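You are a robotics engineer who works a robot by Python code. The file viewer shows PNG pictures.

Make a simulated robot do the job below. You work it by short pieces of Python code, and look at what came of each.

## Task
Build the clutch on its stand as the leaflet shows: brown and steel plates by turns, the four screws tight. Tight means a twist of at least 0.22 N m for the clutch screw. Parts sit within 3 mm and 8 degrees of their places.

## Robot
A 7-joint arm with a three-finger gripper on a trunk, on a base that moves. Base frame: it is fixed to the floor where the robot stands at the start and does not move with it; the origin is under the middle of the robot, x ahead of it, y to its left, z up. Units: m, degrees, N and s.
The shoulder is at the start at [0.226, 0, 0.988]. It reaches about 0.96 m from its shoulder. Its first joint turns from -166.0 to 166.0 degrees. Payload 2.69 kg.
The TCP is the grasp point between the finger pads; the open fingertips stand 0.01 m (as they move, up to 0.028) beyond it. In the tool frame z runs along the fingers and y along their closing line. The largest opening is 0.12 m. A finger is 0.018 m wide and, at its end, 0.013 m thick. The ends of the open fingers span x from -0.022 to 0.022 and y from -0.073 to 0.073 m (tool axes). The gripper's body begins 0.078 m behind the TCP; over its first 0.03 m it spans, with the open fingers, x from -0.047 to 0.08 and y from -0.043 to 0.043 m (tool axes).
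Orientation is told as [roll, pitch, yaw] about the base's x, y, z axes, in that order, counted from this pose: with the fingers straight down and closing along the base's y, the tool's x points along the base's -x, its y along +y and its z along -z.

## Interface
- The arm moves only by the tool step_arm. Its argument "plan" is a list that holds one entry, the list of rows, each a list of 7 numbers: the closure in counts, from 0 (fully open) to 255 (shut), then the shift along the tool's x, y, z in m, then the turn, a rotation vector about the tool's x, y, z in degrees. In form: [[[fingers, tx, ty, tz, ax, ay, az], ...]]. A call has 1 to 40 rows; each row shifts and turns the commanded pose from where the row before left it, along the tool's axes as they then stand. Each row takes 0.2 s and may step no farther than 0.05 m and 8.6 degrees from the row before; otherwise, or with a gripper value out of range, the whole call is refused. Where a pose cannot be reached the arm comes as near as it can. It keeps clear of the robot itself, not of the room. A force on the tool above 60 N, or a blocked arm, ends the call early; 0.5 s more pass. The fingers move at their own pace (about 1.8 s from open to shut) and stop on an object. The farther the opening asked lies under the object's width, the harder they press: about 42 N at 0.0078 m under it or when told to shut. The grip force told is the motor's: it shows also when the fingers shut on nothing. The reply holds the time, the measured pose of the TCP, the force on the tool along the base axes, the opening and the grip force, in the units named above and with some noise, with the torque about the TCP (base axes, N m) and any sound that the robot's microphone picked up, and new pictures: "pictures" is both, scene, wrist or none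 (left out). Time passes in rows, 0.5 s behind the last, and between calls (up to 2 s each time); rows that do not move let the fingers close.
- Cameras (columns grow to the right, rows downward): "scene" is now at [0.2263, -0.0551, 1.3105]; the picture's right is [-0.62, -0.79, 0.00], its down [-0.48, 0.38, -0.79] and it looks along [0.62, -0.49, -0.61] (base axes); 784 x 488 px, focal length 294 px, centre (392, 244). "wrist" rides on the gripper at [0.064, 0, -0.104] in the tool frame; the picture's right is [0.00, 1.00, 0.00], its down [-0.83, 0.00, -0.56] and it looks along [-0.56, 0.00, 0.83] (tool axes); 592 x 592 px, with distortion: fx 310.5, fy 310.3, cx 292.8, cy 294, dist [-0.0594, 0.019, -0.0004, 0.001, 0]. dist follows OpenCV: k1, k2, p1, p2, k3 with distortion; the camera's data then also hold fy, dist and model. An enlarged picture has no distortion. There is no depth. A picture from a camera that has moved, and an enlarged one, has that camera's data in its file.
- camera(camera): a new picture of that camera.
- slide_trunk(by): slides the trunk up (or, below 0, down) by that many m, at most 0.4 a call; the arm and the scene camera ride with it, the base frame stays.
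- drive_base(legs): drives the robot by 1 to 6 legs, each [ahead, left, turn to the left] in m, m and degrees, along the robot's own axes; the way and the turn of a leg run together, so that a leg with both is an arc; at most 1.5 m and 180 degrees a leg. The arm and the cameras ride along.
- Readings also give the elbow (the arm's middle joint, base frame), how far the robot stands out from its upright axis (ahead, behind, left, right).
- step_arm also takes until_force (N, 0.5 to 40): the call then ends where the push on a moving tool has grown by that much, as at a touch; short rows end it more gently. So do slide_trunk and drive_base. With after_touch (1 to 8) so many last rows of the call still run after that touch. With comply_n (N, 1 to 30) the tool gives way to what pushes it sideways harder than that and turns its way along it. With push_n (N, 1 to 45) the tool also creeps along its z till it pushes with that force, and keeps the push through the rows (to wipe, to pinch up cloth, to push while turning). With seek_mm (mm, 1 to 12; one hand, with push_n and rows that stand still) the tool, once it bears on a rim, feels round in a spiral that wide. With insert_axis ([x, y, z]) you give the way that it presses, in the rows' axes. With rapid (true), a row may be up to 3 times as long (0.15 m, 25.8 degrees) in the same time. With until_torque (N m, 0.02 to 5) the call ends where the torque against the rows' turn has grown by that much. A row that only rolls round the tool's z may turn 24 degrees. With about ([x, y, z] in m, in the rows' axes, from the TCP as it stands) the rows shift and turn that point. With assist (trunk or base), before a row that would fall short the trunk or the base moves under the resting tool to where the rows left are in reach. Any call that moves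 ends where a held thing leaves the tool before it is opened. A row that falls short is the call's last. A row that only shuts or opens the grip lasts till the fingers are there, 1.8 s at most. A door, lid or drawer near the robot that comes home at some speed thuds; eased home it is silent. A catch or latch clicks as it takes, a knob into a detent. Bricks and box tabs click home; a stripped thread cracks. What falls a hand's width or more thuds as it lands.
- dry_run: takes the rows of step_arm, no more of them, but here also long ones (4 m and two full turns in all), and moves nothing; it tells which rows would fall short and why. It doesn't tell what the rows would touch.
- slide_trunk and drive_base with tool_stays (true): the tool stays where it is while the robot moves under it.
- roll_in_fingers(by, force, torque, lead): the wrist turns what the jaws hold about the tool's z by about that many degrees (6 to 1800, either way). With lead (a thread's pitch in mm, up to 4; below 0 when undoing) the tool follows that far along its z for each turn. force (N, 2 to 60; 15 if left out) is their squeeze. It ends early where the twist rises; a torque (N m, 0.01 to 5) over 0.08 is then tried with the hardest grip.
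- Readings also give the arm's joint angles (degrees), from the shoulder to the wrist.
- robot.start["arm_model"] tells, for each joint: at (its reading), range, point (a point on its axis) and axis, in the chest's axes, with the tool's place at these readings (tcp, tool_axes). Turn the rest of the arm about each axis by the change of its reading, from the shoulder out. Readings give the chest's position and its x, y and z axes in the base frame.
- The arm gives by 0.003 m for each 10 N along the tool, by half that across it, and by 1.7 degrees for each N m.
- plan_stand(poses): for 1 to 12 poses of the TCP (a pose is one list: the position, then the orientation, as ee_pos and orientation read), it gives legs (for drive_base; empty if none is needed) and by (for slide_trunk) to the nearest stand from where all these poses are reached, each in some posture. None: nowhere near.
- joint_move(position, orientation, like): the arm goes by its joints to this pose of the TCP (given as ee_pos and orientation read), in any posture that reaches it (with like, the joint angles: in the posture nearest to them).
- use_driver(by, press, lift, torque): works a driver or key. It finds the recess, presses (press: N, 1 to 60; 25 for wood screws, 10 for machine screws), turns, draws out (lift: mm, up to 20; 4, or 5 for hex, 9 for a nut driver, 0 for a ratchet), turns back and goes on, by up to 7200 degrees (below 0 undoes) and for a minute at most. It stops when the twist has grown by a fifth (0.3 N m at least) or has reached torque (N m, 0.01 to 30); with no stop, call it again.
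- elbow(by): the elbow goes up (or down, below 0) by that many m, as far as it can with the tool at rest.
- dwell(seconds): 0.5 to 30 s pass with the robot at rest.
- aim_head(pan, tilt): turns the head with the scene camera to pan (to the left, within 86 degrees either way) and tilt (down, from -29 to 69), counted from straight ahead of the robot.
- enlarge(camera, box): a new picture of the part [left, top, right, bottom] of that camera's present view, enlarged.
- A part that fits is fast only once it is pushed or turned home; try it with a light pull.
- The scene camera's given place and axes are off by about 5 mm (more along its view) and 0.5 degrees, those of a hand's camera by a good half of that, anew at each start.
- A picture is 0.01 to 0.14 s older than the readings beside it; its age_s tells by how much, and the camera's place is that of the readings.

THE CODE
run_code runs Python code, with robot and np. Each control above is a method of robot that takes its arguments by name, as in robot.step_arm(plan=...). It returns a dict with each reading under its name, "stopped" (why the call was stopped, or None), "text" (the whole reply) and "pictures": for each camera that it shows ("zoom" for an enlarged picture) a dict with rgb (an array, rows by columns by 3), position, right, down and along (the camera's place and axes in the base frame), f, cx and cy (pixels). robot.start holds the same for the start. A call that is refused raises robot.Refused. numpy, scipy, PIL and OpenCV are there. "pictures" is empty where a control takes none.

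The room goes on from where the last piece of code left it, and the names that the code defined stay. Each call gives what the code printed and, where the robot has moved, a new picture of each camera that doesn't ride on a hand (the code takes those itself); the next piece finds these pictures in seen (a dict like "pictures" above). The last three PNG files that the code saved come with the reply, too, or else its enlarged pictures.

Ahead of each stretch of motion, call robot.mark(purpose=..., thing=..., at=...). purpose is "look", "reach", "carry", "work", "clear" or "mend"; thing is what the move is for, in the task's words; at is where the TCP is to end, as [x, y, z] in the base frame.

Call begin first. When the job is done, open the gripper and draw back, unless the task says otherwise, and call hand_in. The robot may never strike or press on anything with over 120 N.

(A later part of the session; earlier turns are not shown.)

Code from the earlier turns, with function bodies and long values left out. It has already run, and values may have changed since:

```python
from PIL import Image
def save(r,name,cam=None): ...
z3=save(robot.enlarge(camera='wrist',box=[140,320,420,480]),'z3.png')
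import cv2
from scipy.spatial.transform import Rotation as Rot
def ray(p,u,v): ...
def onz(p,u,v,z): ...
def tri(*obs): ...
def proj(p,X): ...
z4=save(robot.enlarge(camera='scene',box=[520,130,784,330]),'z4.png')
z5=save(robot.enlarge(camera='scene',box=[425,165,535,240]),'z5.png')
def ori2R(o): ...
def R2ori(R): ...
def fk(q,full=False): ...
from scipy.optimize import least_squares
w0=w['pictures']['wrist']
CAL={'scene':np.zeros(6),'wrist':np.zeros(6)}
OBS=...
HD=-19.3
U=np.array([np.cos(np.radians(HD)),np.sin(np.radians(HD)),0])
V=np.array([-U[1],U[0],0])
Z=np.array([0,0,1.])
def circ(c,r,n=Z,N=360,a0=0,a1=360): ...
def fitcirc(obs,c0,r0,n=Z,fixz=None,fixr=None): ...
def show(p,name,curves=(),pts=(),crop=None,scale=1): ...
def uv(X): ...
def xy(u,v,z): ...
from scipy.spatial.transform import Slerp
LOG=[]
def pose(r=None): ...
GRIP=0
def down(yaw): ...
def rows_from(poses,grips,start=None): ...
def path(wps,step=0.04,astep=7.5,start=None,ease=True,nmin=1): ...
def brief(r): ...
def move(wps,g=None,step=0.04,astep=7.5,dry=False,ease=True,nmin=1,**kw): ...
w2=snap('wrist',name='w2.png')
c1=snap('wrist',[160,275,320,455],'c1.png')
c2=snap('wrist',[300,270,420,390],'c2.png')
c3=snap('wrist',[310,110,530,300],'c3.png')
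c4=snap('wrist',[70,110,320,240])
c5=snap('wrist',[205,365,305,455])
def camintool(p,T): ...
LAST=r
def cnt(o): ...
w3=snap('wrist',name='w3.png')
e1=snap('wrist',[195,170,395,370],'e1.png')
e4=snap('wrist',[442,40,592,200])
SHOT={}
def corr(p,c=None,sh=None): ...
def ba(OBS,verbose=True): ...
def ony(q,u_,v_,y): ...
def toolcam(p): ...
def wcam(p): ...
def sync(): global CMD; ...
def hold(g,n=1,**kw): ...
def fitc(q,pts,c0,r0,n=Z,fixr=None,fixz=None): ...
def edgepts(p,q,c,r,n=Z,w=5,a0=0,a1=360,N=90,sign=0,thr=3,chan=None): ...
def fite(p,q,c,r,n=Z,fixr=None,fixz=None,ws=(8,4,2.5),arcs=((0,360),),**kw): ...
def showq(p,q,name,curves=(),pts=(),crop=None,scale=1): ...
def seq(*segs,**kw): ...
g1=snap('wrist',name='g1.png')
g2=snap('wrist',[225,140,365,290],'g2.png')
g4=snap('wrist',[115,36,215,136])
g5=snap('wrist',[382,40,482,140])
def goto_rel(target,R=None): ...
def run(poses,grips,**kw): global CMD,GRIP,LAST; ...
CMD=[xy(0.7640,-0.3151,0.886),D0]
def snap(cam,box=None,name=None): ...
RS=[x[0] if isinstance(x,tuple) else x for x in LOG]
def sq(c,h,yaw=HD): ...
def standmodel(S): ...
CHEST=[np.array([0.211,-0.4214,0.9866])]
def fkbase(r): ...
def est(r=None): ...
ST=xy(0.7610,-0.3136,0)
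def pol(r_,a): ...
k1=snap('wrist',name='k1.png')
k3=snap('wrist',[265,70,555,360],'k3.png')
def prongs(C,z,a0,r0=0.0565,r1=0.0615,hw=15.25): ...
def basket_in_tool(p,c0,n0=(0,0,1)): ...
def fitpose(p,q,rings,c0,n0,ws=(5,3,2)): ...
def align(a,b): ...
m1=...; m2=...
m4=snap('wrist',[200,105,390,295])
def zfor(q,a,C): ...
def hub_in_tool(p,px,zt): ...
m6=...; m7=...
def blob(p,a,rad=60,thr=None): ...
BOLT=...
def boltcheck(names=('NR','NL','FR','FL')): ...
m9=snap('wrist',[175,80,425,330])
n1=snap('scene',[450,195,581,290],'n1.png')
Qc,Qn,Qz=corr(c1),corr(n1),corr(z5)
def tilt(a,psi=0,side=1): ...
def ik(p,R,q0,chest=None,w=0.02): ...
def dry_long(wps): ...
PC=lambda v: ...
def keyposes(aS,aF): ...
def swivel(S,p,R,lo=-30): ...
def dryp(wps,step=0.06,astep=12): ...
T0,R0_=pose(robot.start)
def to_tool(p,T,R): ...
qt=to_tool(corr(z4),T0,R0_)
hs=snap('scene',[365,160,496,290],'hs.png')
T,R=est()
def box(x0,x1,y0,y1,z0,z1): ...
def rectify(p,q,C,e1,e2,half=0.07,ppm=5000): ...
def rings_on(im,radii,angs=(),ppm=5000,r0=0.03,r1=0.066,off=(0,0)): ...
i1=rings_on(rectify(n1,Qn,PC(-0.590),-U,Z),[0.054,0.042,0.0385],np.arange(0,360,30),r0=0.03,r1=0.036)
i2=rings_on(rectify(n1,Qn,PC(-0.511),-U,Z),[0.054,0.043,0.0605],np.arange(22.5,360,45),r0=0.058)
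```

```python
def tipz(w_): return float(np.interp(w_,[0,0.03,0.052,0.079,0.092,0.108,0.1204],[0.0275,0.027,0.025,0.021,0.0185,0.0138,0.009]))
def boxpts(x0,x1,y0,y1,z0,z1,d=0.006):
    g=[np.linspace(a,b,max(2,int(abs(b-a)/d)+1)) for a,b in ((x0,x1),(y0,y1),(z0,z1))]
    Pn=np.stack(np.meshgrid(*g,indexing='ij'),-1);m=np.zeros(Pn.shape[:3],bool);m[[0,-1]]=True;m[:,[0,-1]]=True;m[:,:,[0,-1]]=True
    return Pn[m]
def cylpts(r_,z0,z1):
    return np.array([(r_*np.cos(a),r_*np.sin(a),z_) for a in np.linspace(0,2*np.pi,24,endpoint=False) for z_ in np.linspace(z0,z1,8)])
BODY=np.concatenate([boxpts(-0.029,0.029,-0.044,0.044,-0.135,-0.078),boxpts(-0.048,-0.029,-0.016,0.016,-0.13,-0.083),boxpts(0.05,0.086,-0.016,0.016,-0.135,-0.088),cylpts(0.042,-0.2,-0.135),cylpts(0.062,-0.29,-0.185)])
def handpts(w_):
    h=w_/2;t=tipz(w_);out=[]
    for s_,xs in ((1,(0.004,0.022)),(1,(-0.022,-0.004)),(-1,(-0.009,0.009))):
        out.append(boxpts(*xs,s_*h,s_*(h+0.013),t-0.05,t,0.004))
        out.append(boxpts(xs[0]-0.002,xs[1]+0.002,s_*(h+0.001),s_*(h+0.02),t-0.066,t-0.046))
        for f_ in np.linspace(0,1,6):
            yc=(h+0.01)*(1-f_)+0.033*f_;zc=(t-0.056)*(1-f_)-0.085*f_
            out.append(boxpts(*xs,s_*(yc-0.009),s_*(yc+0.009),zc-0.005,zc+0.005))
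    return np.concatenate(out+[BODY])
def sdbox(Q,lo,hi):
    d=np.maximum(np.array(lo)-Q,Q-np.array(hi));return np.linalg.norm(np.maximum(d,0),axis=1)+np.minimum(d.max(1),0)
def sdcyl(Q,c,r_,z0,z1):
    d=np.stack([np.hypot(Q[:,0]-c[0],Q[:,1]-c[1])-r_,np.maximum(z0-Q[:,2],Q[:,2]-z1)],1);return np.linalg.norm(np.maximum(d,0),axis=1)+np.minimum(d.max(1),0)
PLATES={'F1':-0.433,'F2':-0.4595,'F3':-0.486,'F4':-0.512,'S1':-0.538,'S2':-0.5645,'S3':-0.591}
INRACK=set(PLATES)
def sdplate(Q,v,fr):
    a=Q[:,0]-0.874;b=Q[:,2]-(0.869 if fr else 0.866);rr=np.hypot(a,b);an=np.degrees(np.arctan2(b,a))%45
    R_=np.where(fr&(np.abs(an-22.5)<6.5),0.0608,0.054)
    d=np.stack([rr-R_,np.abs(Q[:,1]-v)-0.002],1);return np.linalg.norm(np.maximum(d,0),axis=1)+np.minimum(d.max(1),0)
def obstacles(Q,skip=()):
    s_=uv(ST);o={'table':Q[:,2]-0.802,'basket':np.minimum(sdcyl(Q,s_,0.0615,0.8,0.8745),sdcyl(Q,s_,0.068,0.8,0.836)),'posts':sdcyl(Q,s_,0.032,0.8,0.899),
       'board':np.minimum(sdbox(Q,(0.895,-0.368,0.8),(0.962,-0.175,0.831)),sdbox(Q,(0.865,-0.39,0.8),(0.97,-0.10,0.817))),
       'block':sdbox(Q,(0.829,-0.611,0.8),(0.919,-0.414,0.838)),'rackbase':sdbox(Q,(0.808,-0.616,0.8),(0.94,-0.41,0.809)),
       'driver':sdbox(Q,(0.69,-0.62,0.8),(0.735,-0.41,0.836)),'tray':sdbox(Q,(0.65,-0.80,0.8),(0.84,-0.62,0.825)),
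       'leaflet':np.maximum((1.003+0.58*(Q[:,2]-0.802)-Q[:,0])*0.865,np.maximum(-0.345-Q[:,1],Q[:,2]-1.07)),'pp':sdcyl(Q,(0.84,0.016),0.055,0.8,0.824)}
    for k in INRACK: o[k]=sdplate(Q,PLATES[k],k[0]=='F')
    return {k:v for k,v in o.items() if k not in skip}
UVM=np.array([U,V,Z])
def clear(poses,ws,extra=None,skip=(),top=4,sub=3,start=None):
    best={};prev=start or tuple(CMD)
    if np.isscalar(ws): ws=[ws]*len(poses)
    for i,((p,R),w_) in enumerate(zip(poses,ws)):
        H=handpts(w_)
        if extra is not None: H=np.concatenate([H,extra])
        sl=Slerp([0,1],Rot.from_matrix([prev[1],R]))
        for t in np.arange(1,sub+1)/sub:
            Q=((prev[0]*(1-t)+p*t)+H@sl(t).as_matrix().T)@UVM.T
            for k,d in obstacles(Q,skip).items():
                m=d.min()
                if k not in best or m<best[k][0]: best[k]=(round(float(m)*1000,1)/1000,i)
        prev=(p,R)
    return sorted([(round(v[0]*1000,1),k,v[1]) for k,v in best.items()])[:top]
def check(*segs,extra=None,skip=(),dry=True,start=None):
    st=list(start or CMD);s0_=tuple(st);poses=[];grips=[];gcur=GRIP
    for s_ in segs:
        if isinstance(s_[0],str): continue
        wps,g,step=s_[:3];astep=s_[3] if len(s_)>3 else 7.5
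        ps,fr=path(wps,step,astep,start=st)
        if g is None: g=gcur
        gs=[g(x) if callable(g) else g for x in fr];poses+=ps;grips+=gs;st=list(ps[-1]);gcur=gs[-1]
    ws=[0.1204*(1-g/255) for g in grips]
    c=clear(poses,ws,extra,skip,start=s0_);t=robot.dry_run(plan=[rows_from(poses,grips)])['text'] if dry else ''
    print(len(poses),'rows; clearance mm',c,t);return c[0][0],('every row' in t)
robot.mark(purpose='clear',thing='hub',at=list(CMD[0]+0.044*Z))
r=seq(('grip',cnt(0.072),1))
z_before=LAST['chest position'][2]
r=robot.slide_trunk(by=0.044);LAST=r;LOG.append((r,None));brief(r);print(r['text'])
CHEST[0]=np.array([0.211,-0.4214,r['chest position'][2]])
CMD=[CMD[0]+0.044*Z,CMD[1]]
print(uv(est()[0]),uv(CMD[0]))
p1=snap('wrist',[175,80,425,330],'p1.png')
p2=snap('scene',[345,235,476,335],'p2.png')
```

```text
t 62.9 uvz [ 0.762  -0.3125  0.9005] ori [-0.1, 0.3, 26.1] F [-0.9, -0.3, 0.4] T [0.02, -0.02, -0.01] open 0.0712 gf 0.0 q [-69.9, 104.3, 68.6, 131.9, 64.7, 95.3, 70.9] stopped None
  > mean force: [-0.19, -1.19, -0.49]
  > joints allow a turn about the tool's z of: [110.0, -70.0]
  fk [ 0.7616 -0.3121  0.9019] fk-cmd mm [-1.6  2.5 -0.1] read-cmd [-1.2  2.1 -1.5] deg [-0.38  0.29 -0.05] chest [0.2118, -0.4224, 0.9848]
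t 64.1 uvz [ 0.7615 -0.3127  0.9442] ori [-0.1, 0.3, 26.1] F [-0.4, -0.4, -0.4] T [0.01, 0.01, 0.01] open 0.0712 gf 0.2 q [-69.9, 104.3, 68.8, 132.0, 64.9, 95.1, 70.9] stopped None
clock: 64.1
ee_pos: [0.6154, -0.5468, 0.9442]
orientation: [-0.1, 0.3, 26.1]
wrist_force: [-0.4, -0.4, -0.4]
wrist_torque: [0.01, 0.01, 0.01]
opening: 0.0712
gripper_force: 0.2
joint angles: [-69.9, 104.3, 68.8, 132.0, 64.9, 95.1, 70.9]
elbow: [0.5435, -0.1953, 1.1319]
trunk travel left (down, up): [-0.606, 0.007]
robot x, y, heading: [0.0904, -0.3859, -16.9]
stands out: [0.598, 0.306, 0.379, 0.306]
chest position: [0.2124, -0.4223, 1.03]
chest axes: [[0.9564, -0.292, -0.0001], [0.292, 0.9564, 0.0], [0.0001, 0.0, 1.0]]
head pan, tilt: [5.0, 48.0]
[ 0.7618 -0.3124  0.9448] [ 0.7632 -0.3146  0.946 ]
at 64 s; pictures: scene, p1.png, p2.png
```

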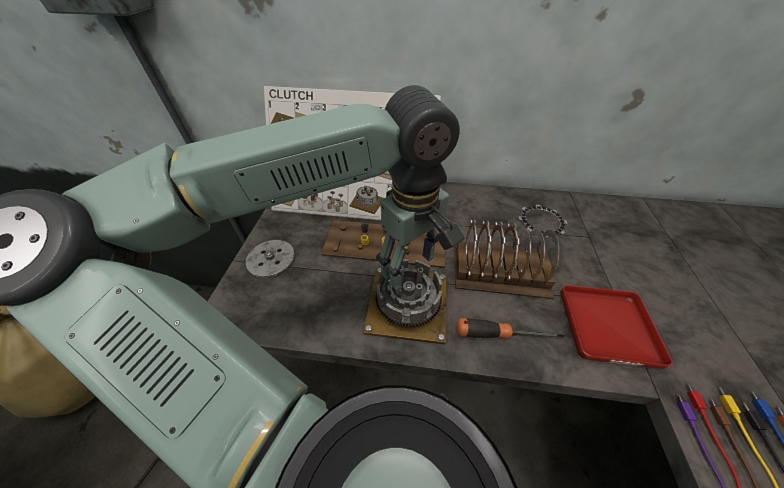

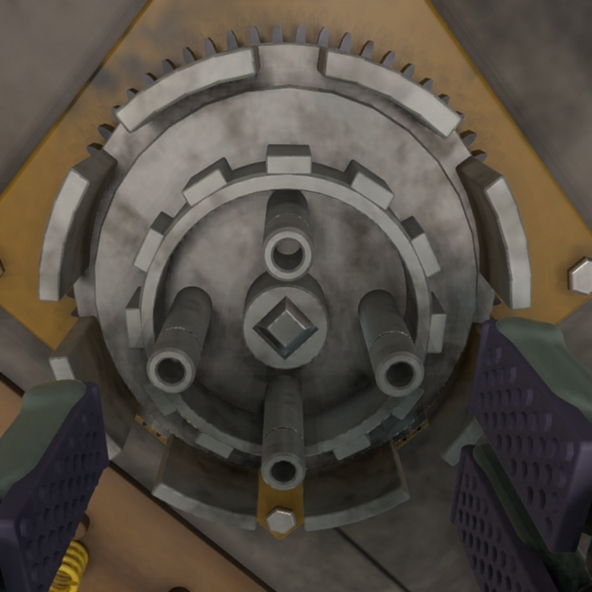

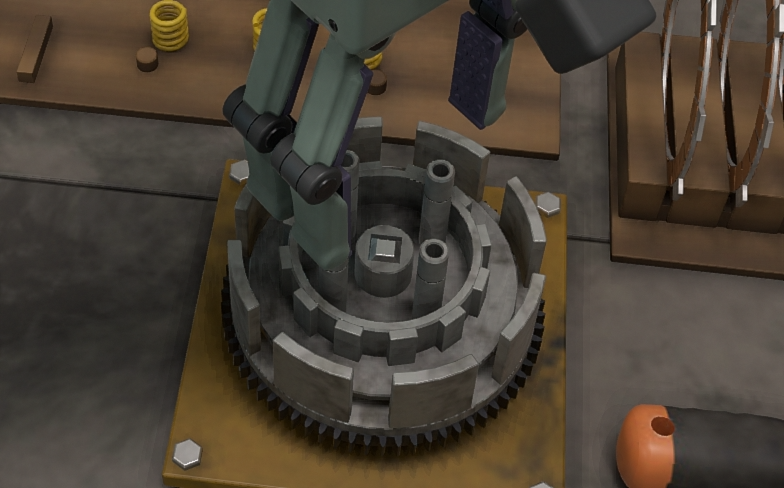

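```python
q=wcam(p1);PP=[]
for a in [(288,255),(171,372),(284,471),(400,375)]:
    c0=onz(q,*a,0.8985);x=fite(p1,q,c0,0.0032,fixz=0.8985,ws=(4,3,2),sign=1);PP.append(x[0][:3])
PP=np.array(PP);Ch=PP.mean(0);print('posts centre',uv(Ch),[(round(np.hypot(*uv(p_-Ch)[:2]),4),round(np.degrees(np.arctan2(*uv(p_-Ch)[1::-1])),1)) for p_ in PP])
xr=fite(p1,q,ST+0.8745*Z,0.0615,fixr=0.0615,ws=(4,3,2),arcs=((130,320),),sign=-1);print('basket rim',uv(xr[0][:3]),xr[1:])
def teeth(C,z,a0=15,r0=0.0375,r1=0.041,w_=0.005):
    return [np.array([C+z*Z+pol(r0,a)+pol(w_,a+90),C+z*Z+pol(r1,a)+pol(w_,a+90),C+z*Z+pol(r1,a)-pol(w_,a+90),C+z*Z+pol(r0,a)-pol(w_,a+90)]) for a in np.arange(a0,360+a0,30)]
C=Ch*np.array([1,1,0])
_=showq(p1,q,'o.png',prongs(C,0.8745,22.5,0.057)+teeth(C,0.873),scale=1.7)
CMD[0]=0.5*(CMD[0]+est()[0])
aF=78;RF=tilt(aF)
def fgrasp(v,u=0.874,z=0.869,zc=0.004):
    return xy(u,v,z)-RF@np.array([0,-0.002,zc])
g=fgrasp(-0.433);hov=g+0.018*V+0.028*Z;print(uv(g))
p0=CMD[0]
segs=(([(p0+xy(0.03,-0.005,0.022),down(HD+62)),(xy(0.86,-0.36,0.965),tilt(35)),(hov+xy(0,0.008,0.028),tilt(70)),(hov+xy(0,0.003,0.008),RF)],lambda x:cnt(0.072) if x<0.5 else 0,0.035),([(hov,RF)],None,0.004),('still',None,1))
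check(*segs)
print(clear([(hov,RF),(g+0.009*V+0.009*Z,RF),(g,RF)],0.1204,start=(hov,RF),top=6))
```

```text
posts centre [ 0.7615 -0.3127  0.8985] [(np.float64(0.026), np.float64(-135.3)), (np.float64(0.0261), np.float64(-44.8)), (np.float64(0.0259), np.float64(44.9)), (np.float64(0.0261), np.float64(135.1))]
basket rim [ 0.7612 -0.3132  0.8746] (0.053, 34)
[ 0.872  -0.4291  0.8698]
20 rows; clearance mm [(8.0, 'basket', 19), (11.5, 'F1', 19), (12.9, 'posts', 15), (37.1, 'F2', 19)] every row is in reach
[(-6.4, 'basket', 1), (0.2, 'F1', 1), (11.5, 'board', 2), (15.7, 'F2', 2), (15.9, 'posts', 0), (19.2, 'block', 2)]
at 64 s; pictures: scene, o.png
```

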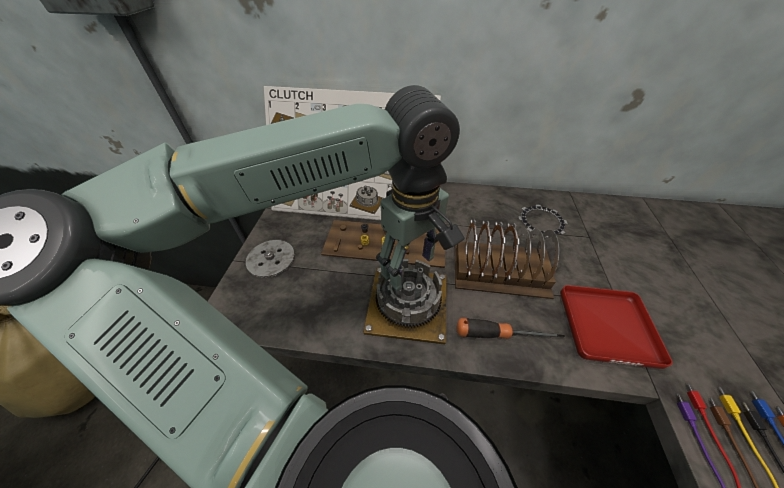

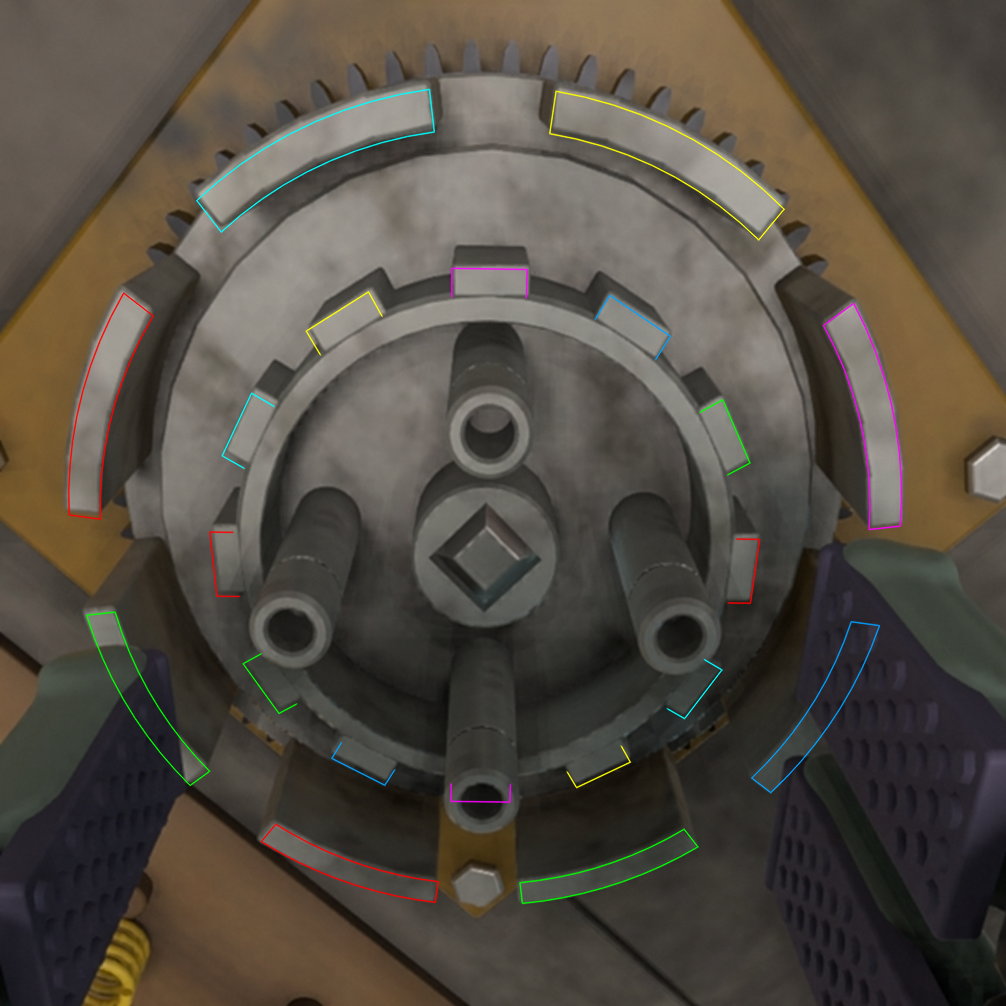

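```python
def onx(q,a,x):
    o,d=ray(q,*a);return o+d*(x-o[0])/d[0]
q=toolcam(w0);print('open thumb cap',[onx(q,a,0.011) for a in [(28,333),(0,345),(57,333)]],'two',[onx(q,a,0.024) for a in [(584,298),(549,303)]])
q=toolcam(w2);print('0.092',[onx(q,a,0.011) for a in [(97,310),(72,320),(127,312)]],[onx(q,a,0.024) for a in [(508,277),(476,281),(538,287)]])
q=toolcam(m1);print('0.079',[onx(q,a,0.011) for a in [(123,306),(97,315),(153,306)]],[onx(q,a,0.024) for a in [(481,271),(451,276),(511,282)]])
qt=to_tool(corr(z4),T0,R0_)
def cylx(y,z,r_,x0,x1):
    t=np.linspace(0,2*np.pi,40);return np.concatenate([np.stack([np.full(40,x),y+r_*np.cos(t),z+r_*np.sin(t)],1) for x in (x0,x1)])
_=showq(z4,qt,'o.png',[cylx(0.068,-0.044,0.008,0.003,0.023),cylx(0.068,-0.044,0.008,-0.023,-0.003)],crop=[200,230,480,488],scale=3)
_=showq(w0,toolcam(w0),'o2.png',[cylx(0.068,-0.044,0.008,0.003,0.023),cylx(-0.068,-0.044,0.008,-0.01,0.01)],crop=[0,200,592,490],scale=2)
```

```text
open thumb cap [array([ 0.011 , -0.0726, -0.0444]), array([ 0.011 , -0.0767, -0.0492]), array([ 0.011 , -0.0645, -0.0443])] two [array([ 0.024 ,  0.0697, -0.0456]), array([ 0.024 ,  0.0592, -0.0477])]
0.092 [array([ 0.011 , -0.0589, -0.0339]), array([ 0.011 , -0.0637, -0.0387]), array([ 0.011 , -0.0494, -0.0347])] [array([ 0.024 ,  0.0562, -0.0357]), array([ 0.024 ,  0.0463, -0.0379]), array([ 0.024 ,  0.0613, -0.0407])]
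0.079 [array([ 0.011 , -0.0519, -0.0318]), array([ 0.011 , -0.0576, -0.0363]), array([ 0.011 , -0.0428, -0.0317])] [array([ 0.024 ,  0.0504, -0.0326]), array([ 0.024 ,  0.0407, -0.0354]), array([ 0.024 ,  0.0555, -0.0383])]
at 64 s; pictures: o.png, o2.png
```

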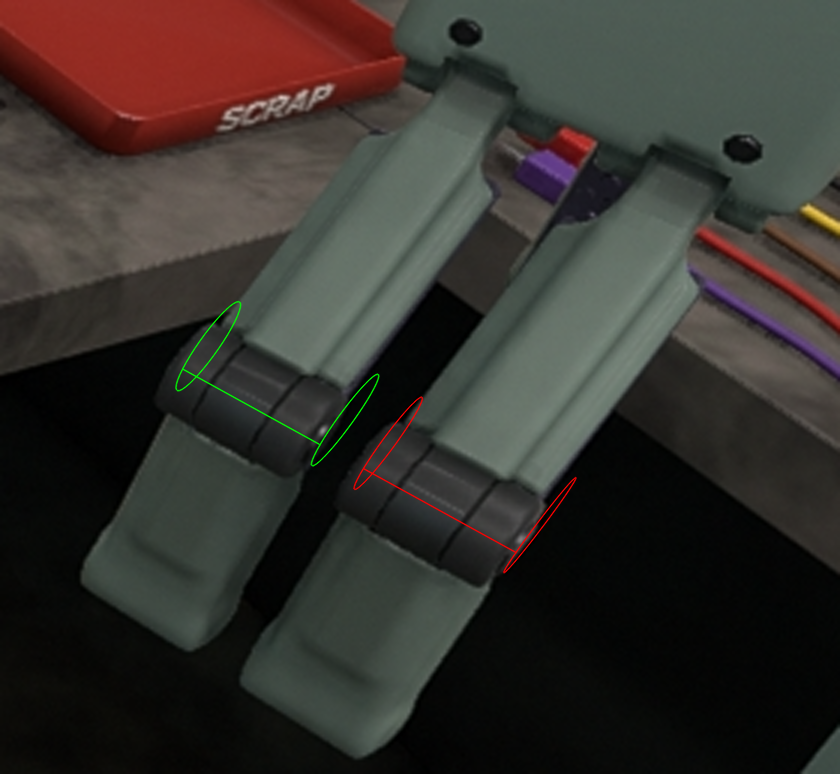

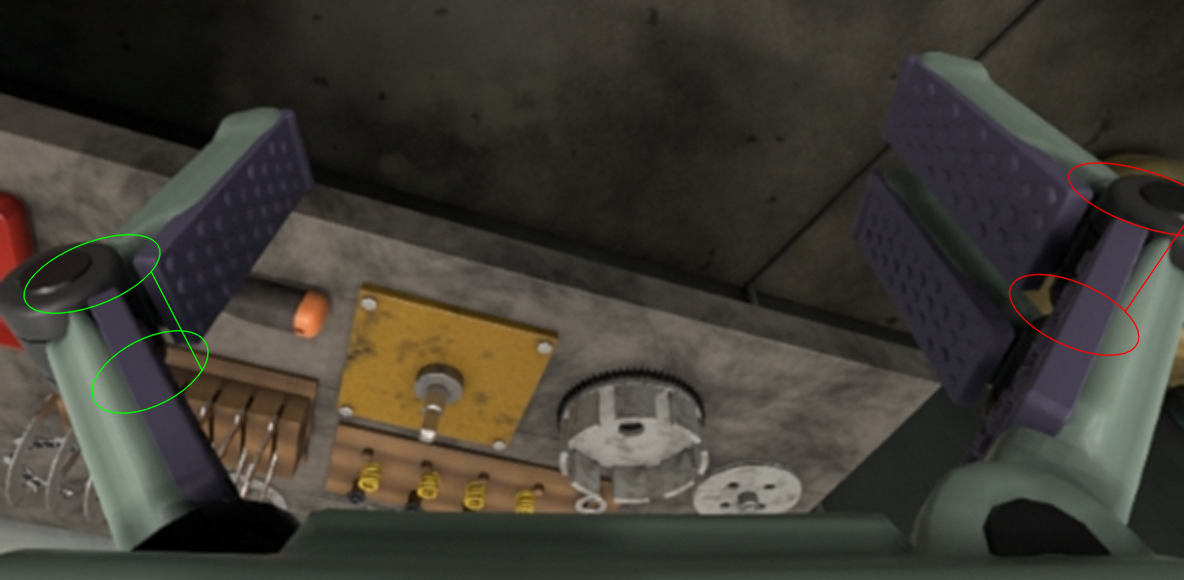

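```python
def handpts(w_):
    h=w_/2;t=tipz(w_);out=[];ky,kz=h+0.0112,t-0.053
    by,bz=0.026,-0.086;L=np.hypot(ky-by,kz-bz);ny,nz=(kz-bz)/L,-(ky-by)/L
    for s_,xs in ((1,(0.004,0.022)),(1,(-0.022,-0.004)),(-1,(-0.009,0.009))):
        out.append(boxpts(*xs,s_*h,s_*(h+0.013),t-0.047,t,0.004))
        for x in (xs[0]-0.001,np.mean(xs),xs[1]+0.001):
            a=np.linspace(0,2*np.pi,14);out.append(np.stack([np.full(14,x),s_*(ky+0.0082*np.cos(a)),kz+0.0082*np.sin(a)],1))
            f_=np.linspace(0,1,12)
            for o_ in (0.007,-0.011): out.append(np.stack([np.full(12,x),s_*(ky*(1-f_)+by*f_+o_*ny),kz*(1-f_)+bz*f_+o_*nz],1))
    return np.concatenate(out+[BODY])
g0=g+0.002*U;hov=g0+0.016*V+0.026*Z
print(clear([(g0+0.009*V+0.017*Z,RF),(g0+0.004*V+0.008*Z,RF),(g0-0.001*U,RF),(g,RF)],0.1204,start=(hov,RF),top=6))
segs=(([(p0+xy(0.03,-0.005,0.022),down(HD+62)),(xy(0.86,-0.36,0.965),tilt(35)),(hov+xy(0,0.008,0.028),tilt(70)),(hov+xy(0,0.003,0.008),RF)],lambda x:cnt(0.072) if x<0.5 else 0,0.035),([(hov,RF)],None,0.004),('still',None,1))
c_,ok=check(*segs)
if ok and c_>4:
    robot.mark(purpose='reach',thing='brown plate',at=list(g))
    r=seq(*segs)
    q1=snap('wrist',name='q1.png')
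    q2=snap('scene',[400,200,560,330],'q2.png')
```

```text
[(1.9, 'F1', 1), (2.4, 'basket', 0), (10.9, 'board', 2), (15.5, 'F2', 2), (18.3, 'block', 2), (28.1, 'posts', 0)]
20 rows; clearance mm [(8.0, 'basket', 19), (10.1, 'F1', 19), (22.8, 'posts', 14), (34.8, 'F2', 19)] every row is in reach
t 68.5 uvz [ 0.8745 -0.4113  0.8952] ori [0.1, 78.2, 70.6] F [-0.3, -0.8, 0.7] T [0.0, 0.0, 0.0] open 0.1201 gf 0.1 q [-71.7, 59.3, 81.3, 110.8, 48.9, 66.2, 64.5] stopped None
  > joints allow a turn about the tool's z of: [120.0, -310.0]
  fk [ 0.8737 -0.4112  0.8955] fk-cmd mm [-0.3  1.9 -0.3] read-cmd [ 0.5  1.8 -0.6] deg [-0.18  0.08 -0.2 ] chest [0.2111, -0.4231, 1.028]
at 69 s; pictures: scene, q1.png, q2.png
```

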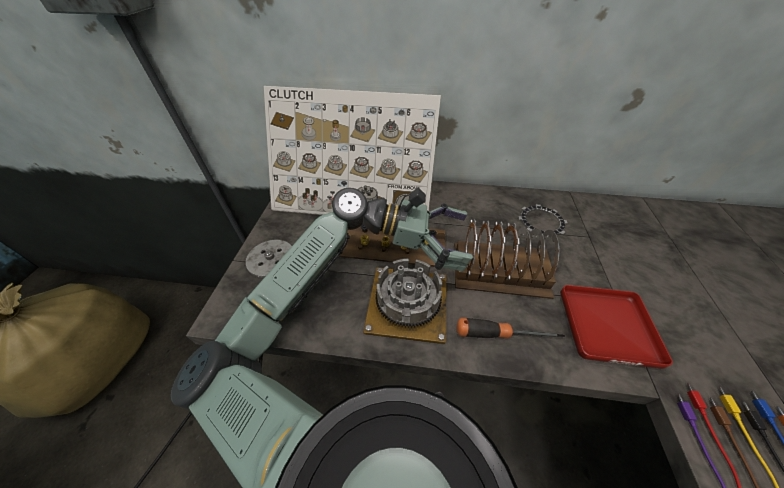

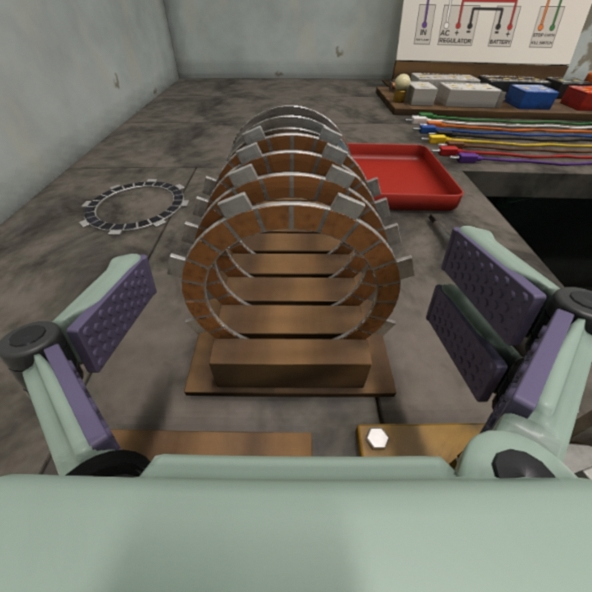

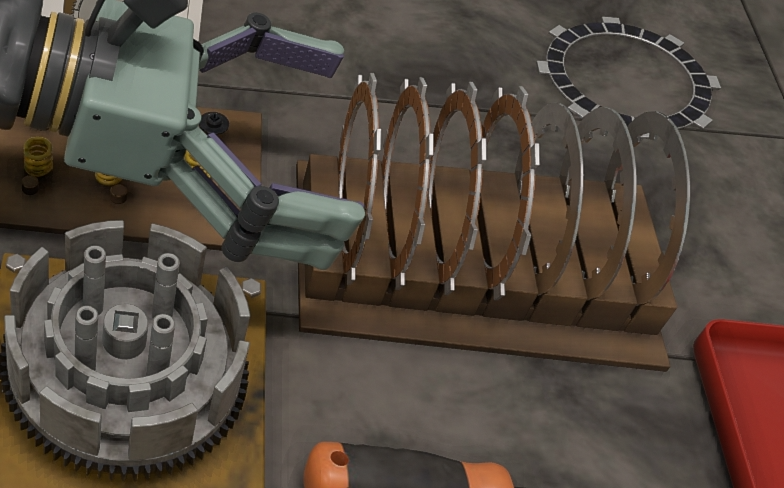

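```python
print('elbow',uv(LAST['elbow']))
def arm_pts(r):
    p,R,pts,axs=fk(r['joint angles'],True);C=np.array(r['chest axes']).T
    return np.array([uv(np.array(r['chest position'])+C@x) for x in pts]),np.array([uv(C@a) for a in axs])
print(arm_pts(LAST))
sc=seen['scene'];sc['cam']='scene';print('table corner',uv(onz(corr(sc),188,337,0.802)),uv(onz(corr(sc),400,365,0.802)))
q3=snap('wrist',[150,160,440,400],'q3.png');q=wcam(q3)
def fitplate(p,q,c0,n0,rings,ws=(8,5,3,2),chan=None):
    n0=np.array(n0,float);e1=np.cross(n0,U) if abs(n0@U)<0.9 else np.cross(n0,V);e1/=np.linalg.norm(e1);e2=np.cross(n0,e1)
    x=np.array([*c0,0,0],float)
    def N(x): n=n0+x[3]*e1+x[4]*e2;return n/np.linalg.norm(n)
    for w_ in ws:
        data=[]
        for r_,h_,arcs,sg in rings:
            E=[edgepts(p,q,x[:3]+h_*N(x),r_,N(x),w_,a,b,N=max(6,int(abs(b-a)/2)),sign=sg,chan=chan,thr=1.5) for a,b in arcs];E=[e for e in E if len(e)]
            if not E: continue
            rs=[ray(q,*a) for a in np.concatenate(E)];data.append((r_,h_,rs[0][0],np.array([a[1] for a in rs])))
        def res(x):
            n=N(x);out=[]
            for r_,h_,o,D in data:
                c=x[:3]+h_*n;X=o+D*(((c-o)@n)/(D@n))[:,None];out.append((np.linalg.norm(X-c,axis=1)-r_)*1000)
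            return np.concatenate(out+[x[3:]/0.03*0.15])
        s=least_squares(res,x,x_scale=[.001,.001,.001,.02,.02],loss='cauchy',f_scale=0.15);x=s.x
    return x[:3],N(x),round(float(np.median(np.abs(s.fun))),3),len(s.fun)
im=rings_on(rectify(q3,q,xy(0.874,-0.4313,0.869),-U,Z),[0.054,0.0432,0.0605],np.arange(22.5,360,45),r0=0.058)
Image.fromarray(cv2.resize(im,None,fx=1.3,fy=1.3,interpolation=cv2.INTER_CUBIC)).save('o.png')
```

```text
elbow [ 0.5574 -0.0338  0.8506]
(array([[ 0.439 , -0.3255,  1.128 ],
       [ 0.439 , -0.3255,  1.028 ],
       [ 0.4646, -0.2363,  0.9729],
       [ 0.5585, -0.0349,  0.8488],
       [ 0.6734, -0.0652,  0.8685],
       [ 0.8751, -0.1823,  0.9427],
       [ 0.8749, -0.2508,  0.9283]]), array([[ 0.    ,  0.    , -1.    ],
       [ 0.9614, -0.2752,  0.    ],
       [ 0.2367,  0.8266, -0.5105],
       [ 0.0066, -0.5268, -0.85  ],
       [ 0.8241, -0.4785,  0.3029],
       [ 0.4311,  0.1832, -0.8835],
       [-0.0034, -0.9788, -0.2046]]))
table corner [0.6361 0.0955 0.802 ] [ 0.635  -0.3104  0.802 ]
at 69 s; pictures: q3.png, o.png
```

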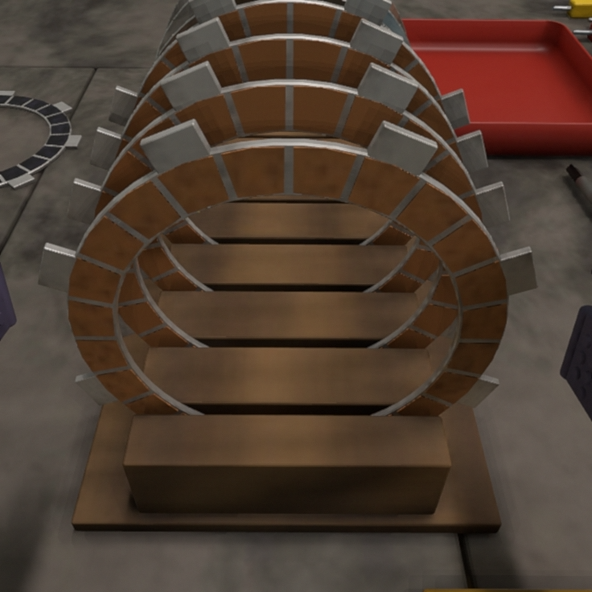

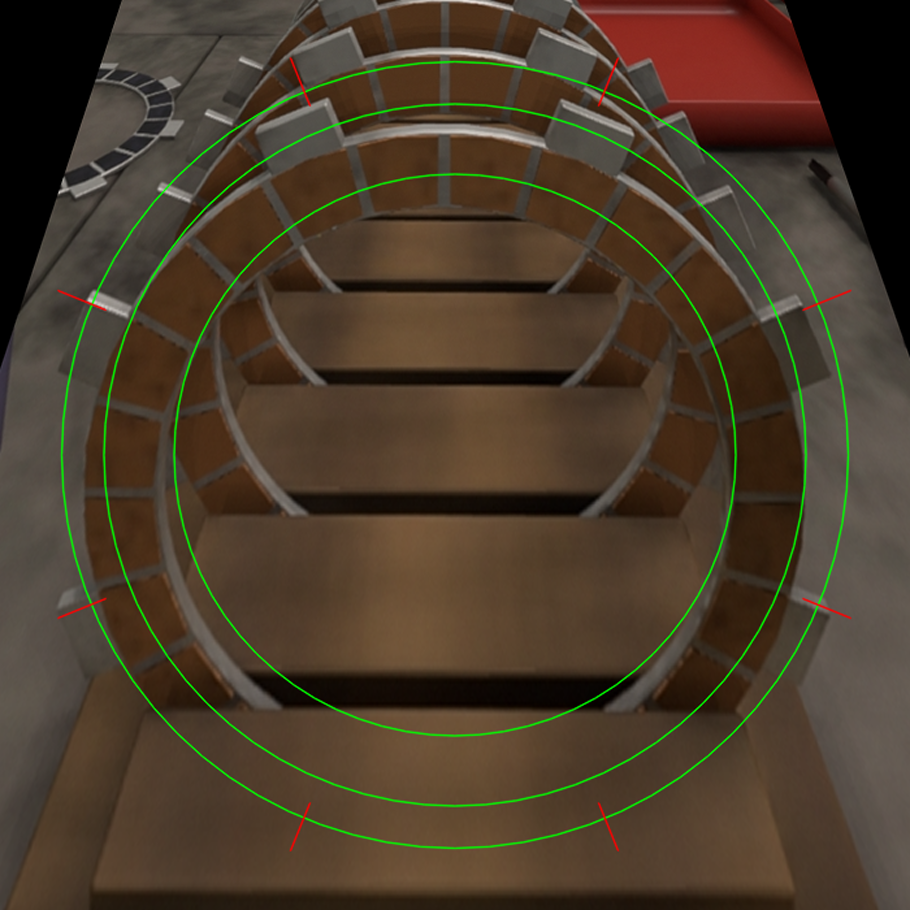

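```python
blk=np.array([xy(0.8304,-0.4144,0.837),xy(0.9183,-0.4147,0.837),xy(0.9183,-0.4295,0.837),xy(0.8304,-0.4295,0.837),xy(0.8304,-0.4144,0.837),xy(0.8304,-0.4144,0.809),xy(0.9183,-0.4147,0.809)])
q4=snap('wrist',[150,190,450,490])
i1=showq(q4,wcam(q4),None,[blk,circ(BOLT['FR'],0.005),circ(xy(0.874,-0.4313,0.869),0.054,V)],scale=1.3)
i2=showq(q4,corr(q4),None,[blk,circ(BOLT['FR'],0.005),circ(xy(0.874,-0.4313,0.869),0.054,V)],scale=1.3)
Image.fromarray(np.hstack([i1,i2])).save('o.png')
print(camintool(q4,est()))
robot.mark(purpose='reach',thing='brown plate',at=list(g))
r=robot.elbow(by=0.13);LAST=r;LOG.append((r,None));brief(r);print('elbow',uv(r['elbow']),uv(est()[0]),uv(CMD[0]))
```

```text
(array([ 0.066 , -0.0008, -0.1021]), array([-33.7021,  -0.0357,  89.7836]))
t 69.9 uvz [ 0.8744 -0.4116  0.895 ] ori [0.3, 78.2, 71.0] F [0.4, 0.8, 0.2] T [0.0, -0.01, 0.05] open 0.1201 gf 0.1 q [-72.0, 81.2, 97.0, 110.7, 23.0, 53.1, 85.2] stopped None
elbow [0.5649 0.0091 0.9715] [ 0.874  -0.4115  0.8951] [ 0.874  -0.4131  0.8958]
at 70 s; pictures: scene, o.png
```

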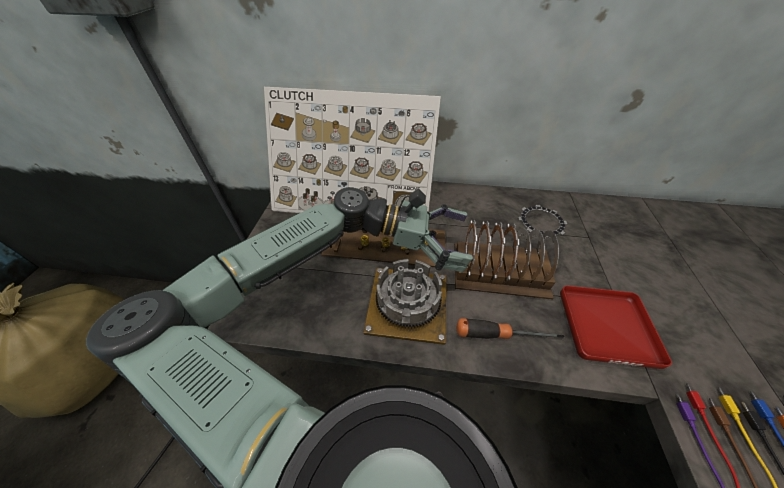

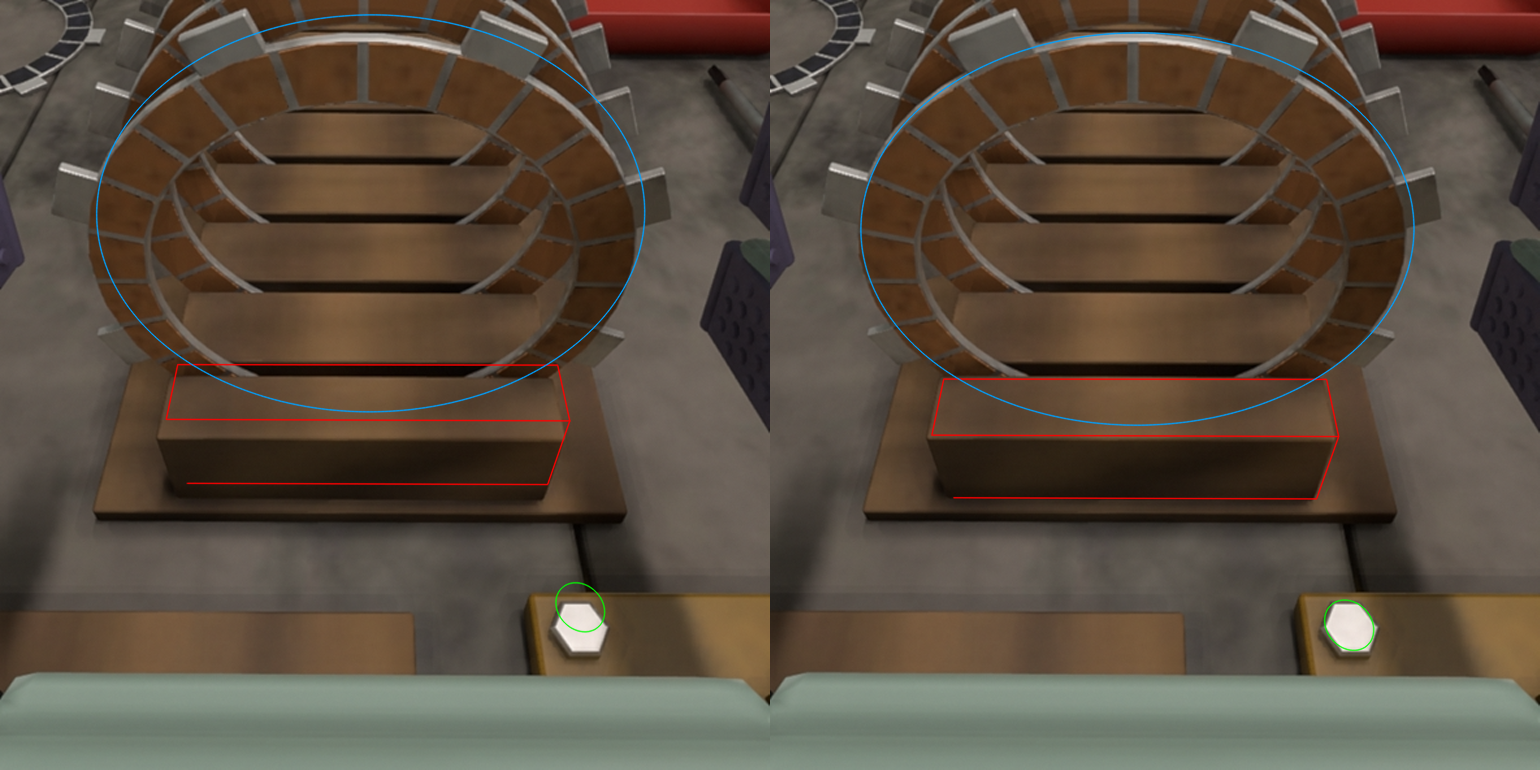

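```python
q5=snap('wrist',[150,190,450,490],'q5.png');q6=snap('wrist',[330,390,430,490]);q7=snap('wrist')
print(camintool(q5,est()))
for p in (w2,c1,c2,c3,c4,c5): p['read']=est(RS[0])
w3['read']=e4['read']=e1['read'];g1['read']=g2['read']
w0['read']=z3['read']=est(robot.start)
def grp(i,*ps):
    for p in ps: p['shot']=i
grp(10,g1,g2,g4,g5);grp(11,k1,k3);grp(12,m1,m2,m4);grp(13,m6,m7,m9);grp(14,p1);grp(15,q1,q3,q4);grp(16,q5,q6,q7);grp(17,n1);grp(18,q2);grp(19,p2)
def bl(p,a,rad): 
    b=blob(p,a,rad);return (p,float(b[0]),float(b[1]))
O2={k:list(v) for k,v in OBS.items() if k not in('shaft','bhole')}
O2['boltNR']+=[(g4,299,299),bl(m7,(299,27),16)];O2['boltNL']+=[(g5,297,295),bl(k1,(101,69),18),(m7,428.5,199.5),(p1,584,277)]
O2['boltFL']+=[(k1,116.5,302.5),(p1,281.5,520.5)];O2['boltFR']+=[(m7,162.5,196.5),bl(q4,(446,483),30),bl(q6,proj(corr(q6),BOLT['FR'])[0],120),(q2,252,286)]
O2['post4'].append((m2,292,144));O2['post2'].append((m2,130,312));O2['post1'].append((m2,295,451));O2['post3'].append((m2,457,311))
O2['blkN']=[(n1,120,328),(z5,306,381),(c1,482,75),(q4,437,337),(q2,309,277)]
O2['blkF']=[(n1,115,168),(z5,213,285),(c1,479,275),(q4,122,336),(q2,310,155)]
print(O2['boltFR'][-3][1:],O2['boltFR'][-2][1:])
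def wc(p,he,sh):
    T,R=p['read'];R=Rot.from_rotvec(sh[3:]).as_matrix()@R;q=dict(p)
    q['position']=T+sh[:3]+R@he[:3]
    q['right'],q['down'],q['along']=(R@Rot.from_euler('xyz',he[3:],degrees=False).as_matrix()).T;return q
def ba2(O):
    names=list(O);shots=sorted({o[0]['shot'] for n in names for o in O[n]});ns=len(shots)
    pics={id(o[0]):o[0] for n in names for o in O[n]}
    he0=np.array([0.0645,-0.001,-0.104,*np.radians([-33.75,0,89.72])])
    X0=np.array([tri(*[(corr(o[0]),o[1],o[2]) for o in O[n]])[0] for n in names])
    def cams(x):
        S=x[12:12+6*ns].reshape(-1,6)
        return {k:(corr(p,x[:6],S[shots.index(p['shot'])]) if p['cam']=='scene' else wc(p,x[6:12],S[shots.index(p['shot'])])) for k,p in pics.items()}
    def res(x):
        S=x[12:12+6*ns].reshape(-1,6);X=x[12+6*ns:].reshape(-1,3);cc=cams(x)
        r=[x[:3]/np.array([.003,.003,.005]),x[3:6]/np.radians(.4),(x[6:9]-he0[:3])/0.002,(x[9:12]-he0[3:])/np.radians(.3),(S[:,:3]/0.0006).ravel(),(S[:,3:]/np.radians(0.07)).ravel()]
        for n,Xi in zip(names,X):
            for o in O[n]:
                r.append((proj(cc[id(o[0])],Xi)[0]-np.array(o[1:3]))/max(0.6,o[0]['f']*0.0007))
        return np.concatenate(r)
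    x0=np.concatenate([CAL['scene'],he0,np.zeros(6*ns),X0.ravel()])
    s=least_squares(res,x0,x_scale=0.001,loss='soft_l1',f_scale=1.5);x=s.x
    cov=np.linalg.inv(s.jac.T@s.jac);sd=np.sqrt(np.diag(cov))
    print('scene',x[:3]*1000,np.degrees(x[3:6]));print('HE',x[6:9],np.degrees(x[9:12]),'sd',sd[6:9]*1000,np.degrees(sd[9:12]))
    for i,k in enumerate(shots): print('shot',k,np.round(uv(x[12+6*i:15+6*i])*1000,1),np.round(np.degrees(x[15+6*i:18+6*i]),2))
    Pn=dict(zip(names,x[12+6*ns:].reshape(-1,3)));cc=cams(x)
    for n in names: print(n,uv(Pn[n]),[round(float(np.linalg.norm(proj(cc[id(o[0])],Pn[n])[0]-np.array(o[1:3]))),1) for o in O[n]])
    return x,Pn,shots
xs,P2,shots=ba2(O2)
```

```text
(array([ 0.0661, -0.0007, -0.102 ]), array([-33.6899,   0.0552,  89.8334]))
(446.4796380090498, 482.35565610859726) (278.1103176295033, 282.1938819015135)
scene [ 1.3876  1.6184 -1.7705] [-0.2745  0.1392 -0.0945]
HE [ 0.0648 -0.0012 -0.1029] [-33.7983  -0.0111  89.6097] sd [0.6103 0.6799 0.6415] [0.0956 0.118  0.0807]
shot 0 [-0.   0.1 -0. ] [ 0.01 -0.01  0.  ]
shot 1 [-0.1  0.1  0.1] [-0.03  0.02  0.02]
shot 2 [0.1 0.1 0.2] [-0.02 -0.01  0.05]
shot 4 [ 0.   0.3 -0.2] [ 0.01 -0.    0.07]
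shot 6 [-0.4 -0.1  0.1] [ 0.01  0.01 -0.02]
shot 10 [-0.2 -0.3 -0.3] [-0.01  0.   -0.03]
shot 11 [0.5 0.3 0.3] [-0.01 -0.01  0.02]
shot 12 [ 0.   0.  -0.2] [-0.    0.    0.01]
shot 13 [-0.1  0.2 -0.1] [ 0.01 -0.   -0.06]
shot 14 [-0.1 -0.3  0.4] [-0.    0.01 -0.01]
shot 15 [ 0.2 -0.  -0.1] [-0.   -0.01 -0.01]
shot 16 [ 0.  -0.2  0. ] [-0.  0.  0.]
shot 17 [ 0.  0. -0.] [ 0.    0.   -0.01]
shot 18 [ 0.1 -0.1 -0. ] [ 0.01  0.   -0.01]
boltNL [ 0.6923 -0.2438  0.8135] [0.3, 0.4, 0.5, 0.2, 0.3, 0.0, 0.6, 0.3]
boltFL [ 0.8297 -0.2437  0.814 ] [0.4, 0.4, 0.2, 0.3, 0.5, 0.5]
boltFR [ 0.8301 -0.3817  0.8137] [0.6, 0.4, 0.3, 1.6, 0.8, 0.5, 0.1, 0.1, 1.7]
bush [ 0.9502 -0.1317  0.8261] [0.2, 0.5, 0.1]
washer [ 0.8932 -0.1324  0.8163] [0.6, 0.5, 0.1, 0.0]
scr1 [ 0.9501 -0.1876  0.8278] [0.0, 0.0]
scr2 [ 0.9505 -0.2432  0.8274] [0.6, 0.4, 0.0]
scr3 [ 0.9503 -0.299   0.8273] [0.5, 0.7, 1.6, 0.3]
scr4 [ 0.9503 -0.355   0.8272] [0.4, 0.9, 0.3]
peg1 [ 0.8929 -0.1872  0.8131] [0.5, 0.2, 0.1]
peg2 [ 0.8927 -0.2432  0.8137] [0.7, 0.7, 0.0]
peg3 [ 0.8925 -0.2989  0.8137] [0.6, 0.4, 2.3, 0.3]
peg4 [ 0.8926 -0.3547  0.814 ] [1.2, 0.7, 0.7]
post1 [ 1.0585 -0.4534  0.8511] [0.3, 0.2, 0.6, 0.1]
post2 [ 1.0656 -0.4896  0.8512] [0.4, 0.3, 0.4, 0.1]
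post3 [ 1.0227 -0.4608  0.8512] [0.2, 0.1, 0.4, 0.1]
ppknob [0.8397 0.0154 0.8203] [0.8, 0.5]
post4 [ 1.0297 -0.497   0.8511] [0.2, 0.4, 0.1]
boltNR [ 0.6918 -0.3815  0.814 ] [1.3, 1.1, 0.8, 0.4, 0.7]
blkN [ 0.8308 -0.4136  0.8345] [0.7, 0.6, 0.8, 0.1, 7.3]
blkF [ 0.9192 -0.4137  0.8347] [0.7, 1.7, 0.4, 0.1, 0.4]
at 70 s; pictures: q5.png
```

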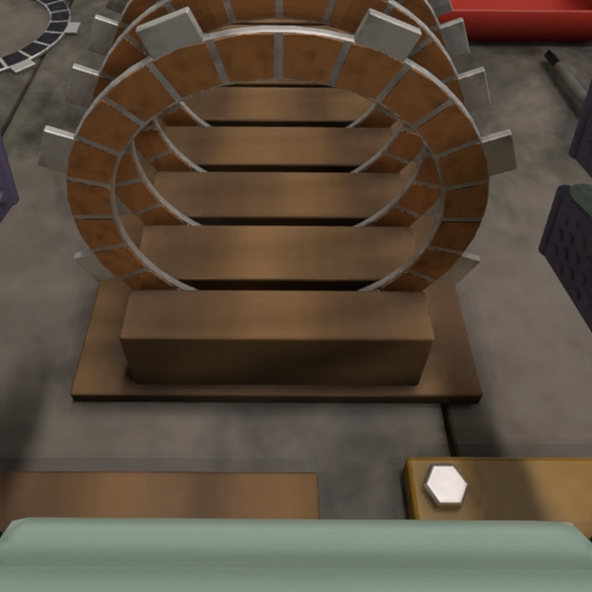

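```python
HE=[xs[6:9].copy(),np.degrees(xs[9:12])];CAL['scene']=xs[:6].copy();SHOT.clear()
DZ=-0.0023
ST=xy(0.7610,-0.3128,0)
BOLT={k:P2['bolt'+k] for k in ('NR','NL','FR','FL')}
_obst=obstacles
def obstacles(Q,skip=()): return _obst(Q-np.array([0,0.0007,DZ]),skip)
def fplate(p,v,z=0.8667,u=0.8745,name='o.png'):
    q=wcam(p);c0=xy(u,v+0.0017,z)
    # brown face: outer edge between the tabs, inner edge of the upper half
    ch=[1,-0.2,-0.8]
    arcsO=[(a+9,a+36) for a in np.arange(22.5,360,45)]
    f=fitplate(p,q,c0,V,[(0.054,0,[(0,360)],-1),(0.0435,0,[(0,360)],1)],ws=(5,3,2),chan=ch)
    c,n=f[0],f[1];e2=Z-n*(Z@n);e2/=np.linalg.norm(e2);e1=np.cross(e2,n);e1*=np.sign(e1@-U)
    im=rings_on(rectify(p,q,c,e1,e2),[0.054,0.0435,0.0605],np.arange(22.5,360,45),r0=0.058)
    Image.fromarray(cv2.resize(im,None,fx=1.3,fy=1.3,interpolation=cv2.INTER_CUBIC)).save(name)
    print('face centre',uv(c),'normal',uv(n),f[2:]);return c,n
q8=snap('wrist',[160,170,425,370])
c,n=fplate(q8,-0.4323)
```

```text
face centre [ 0.8758 -0.4312  0.865 ] normal [ 0.0003  1.     -0.002 ] (0.096, 252)
at 70 s; pictures: o.png
```

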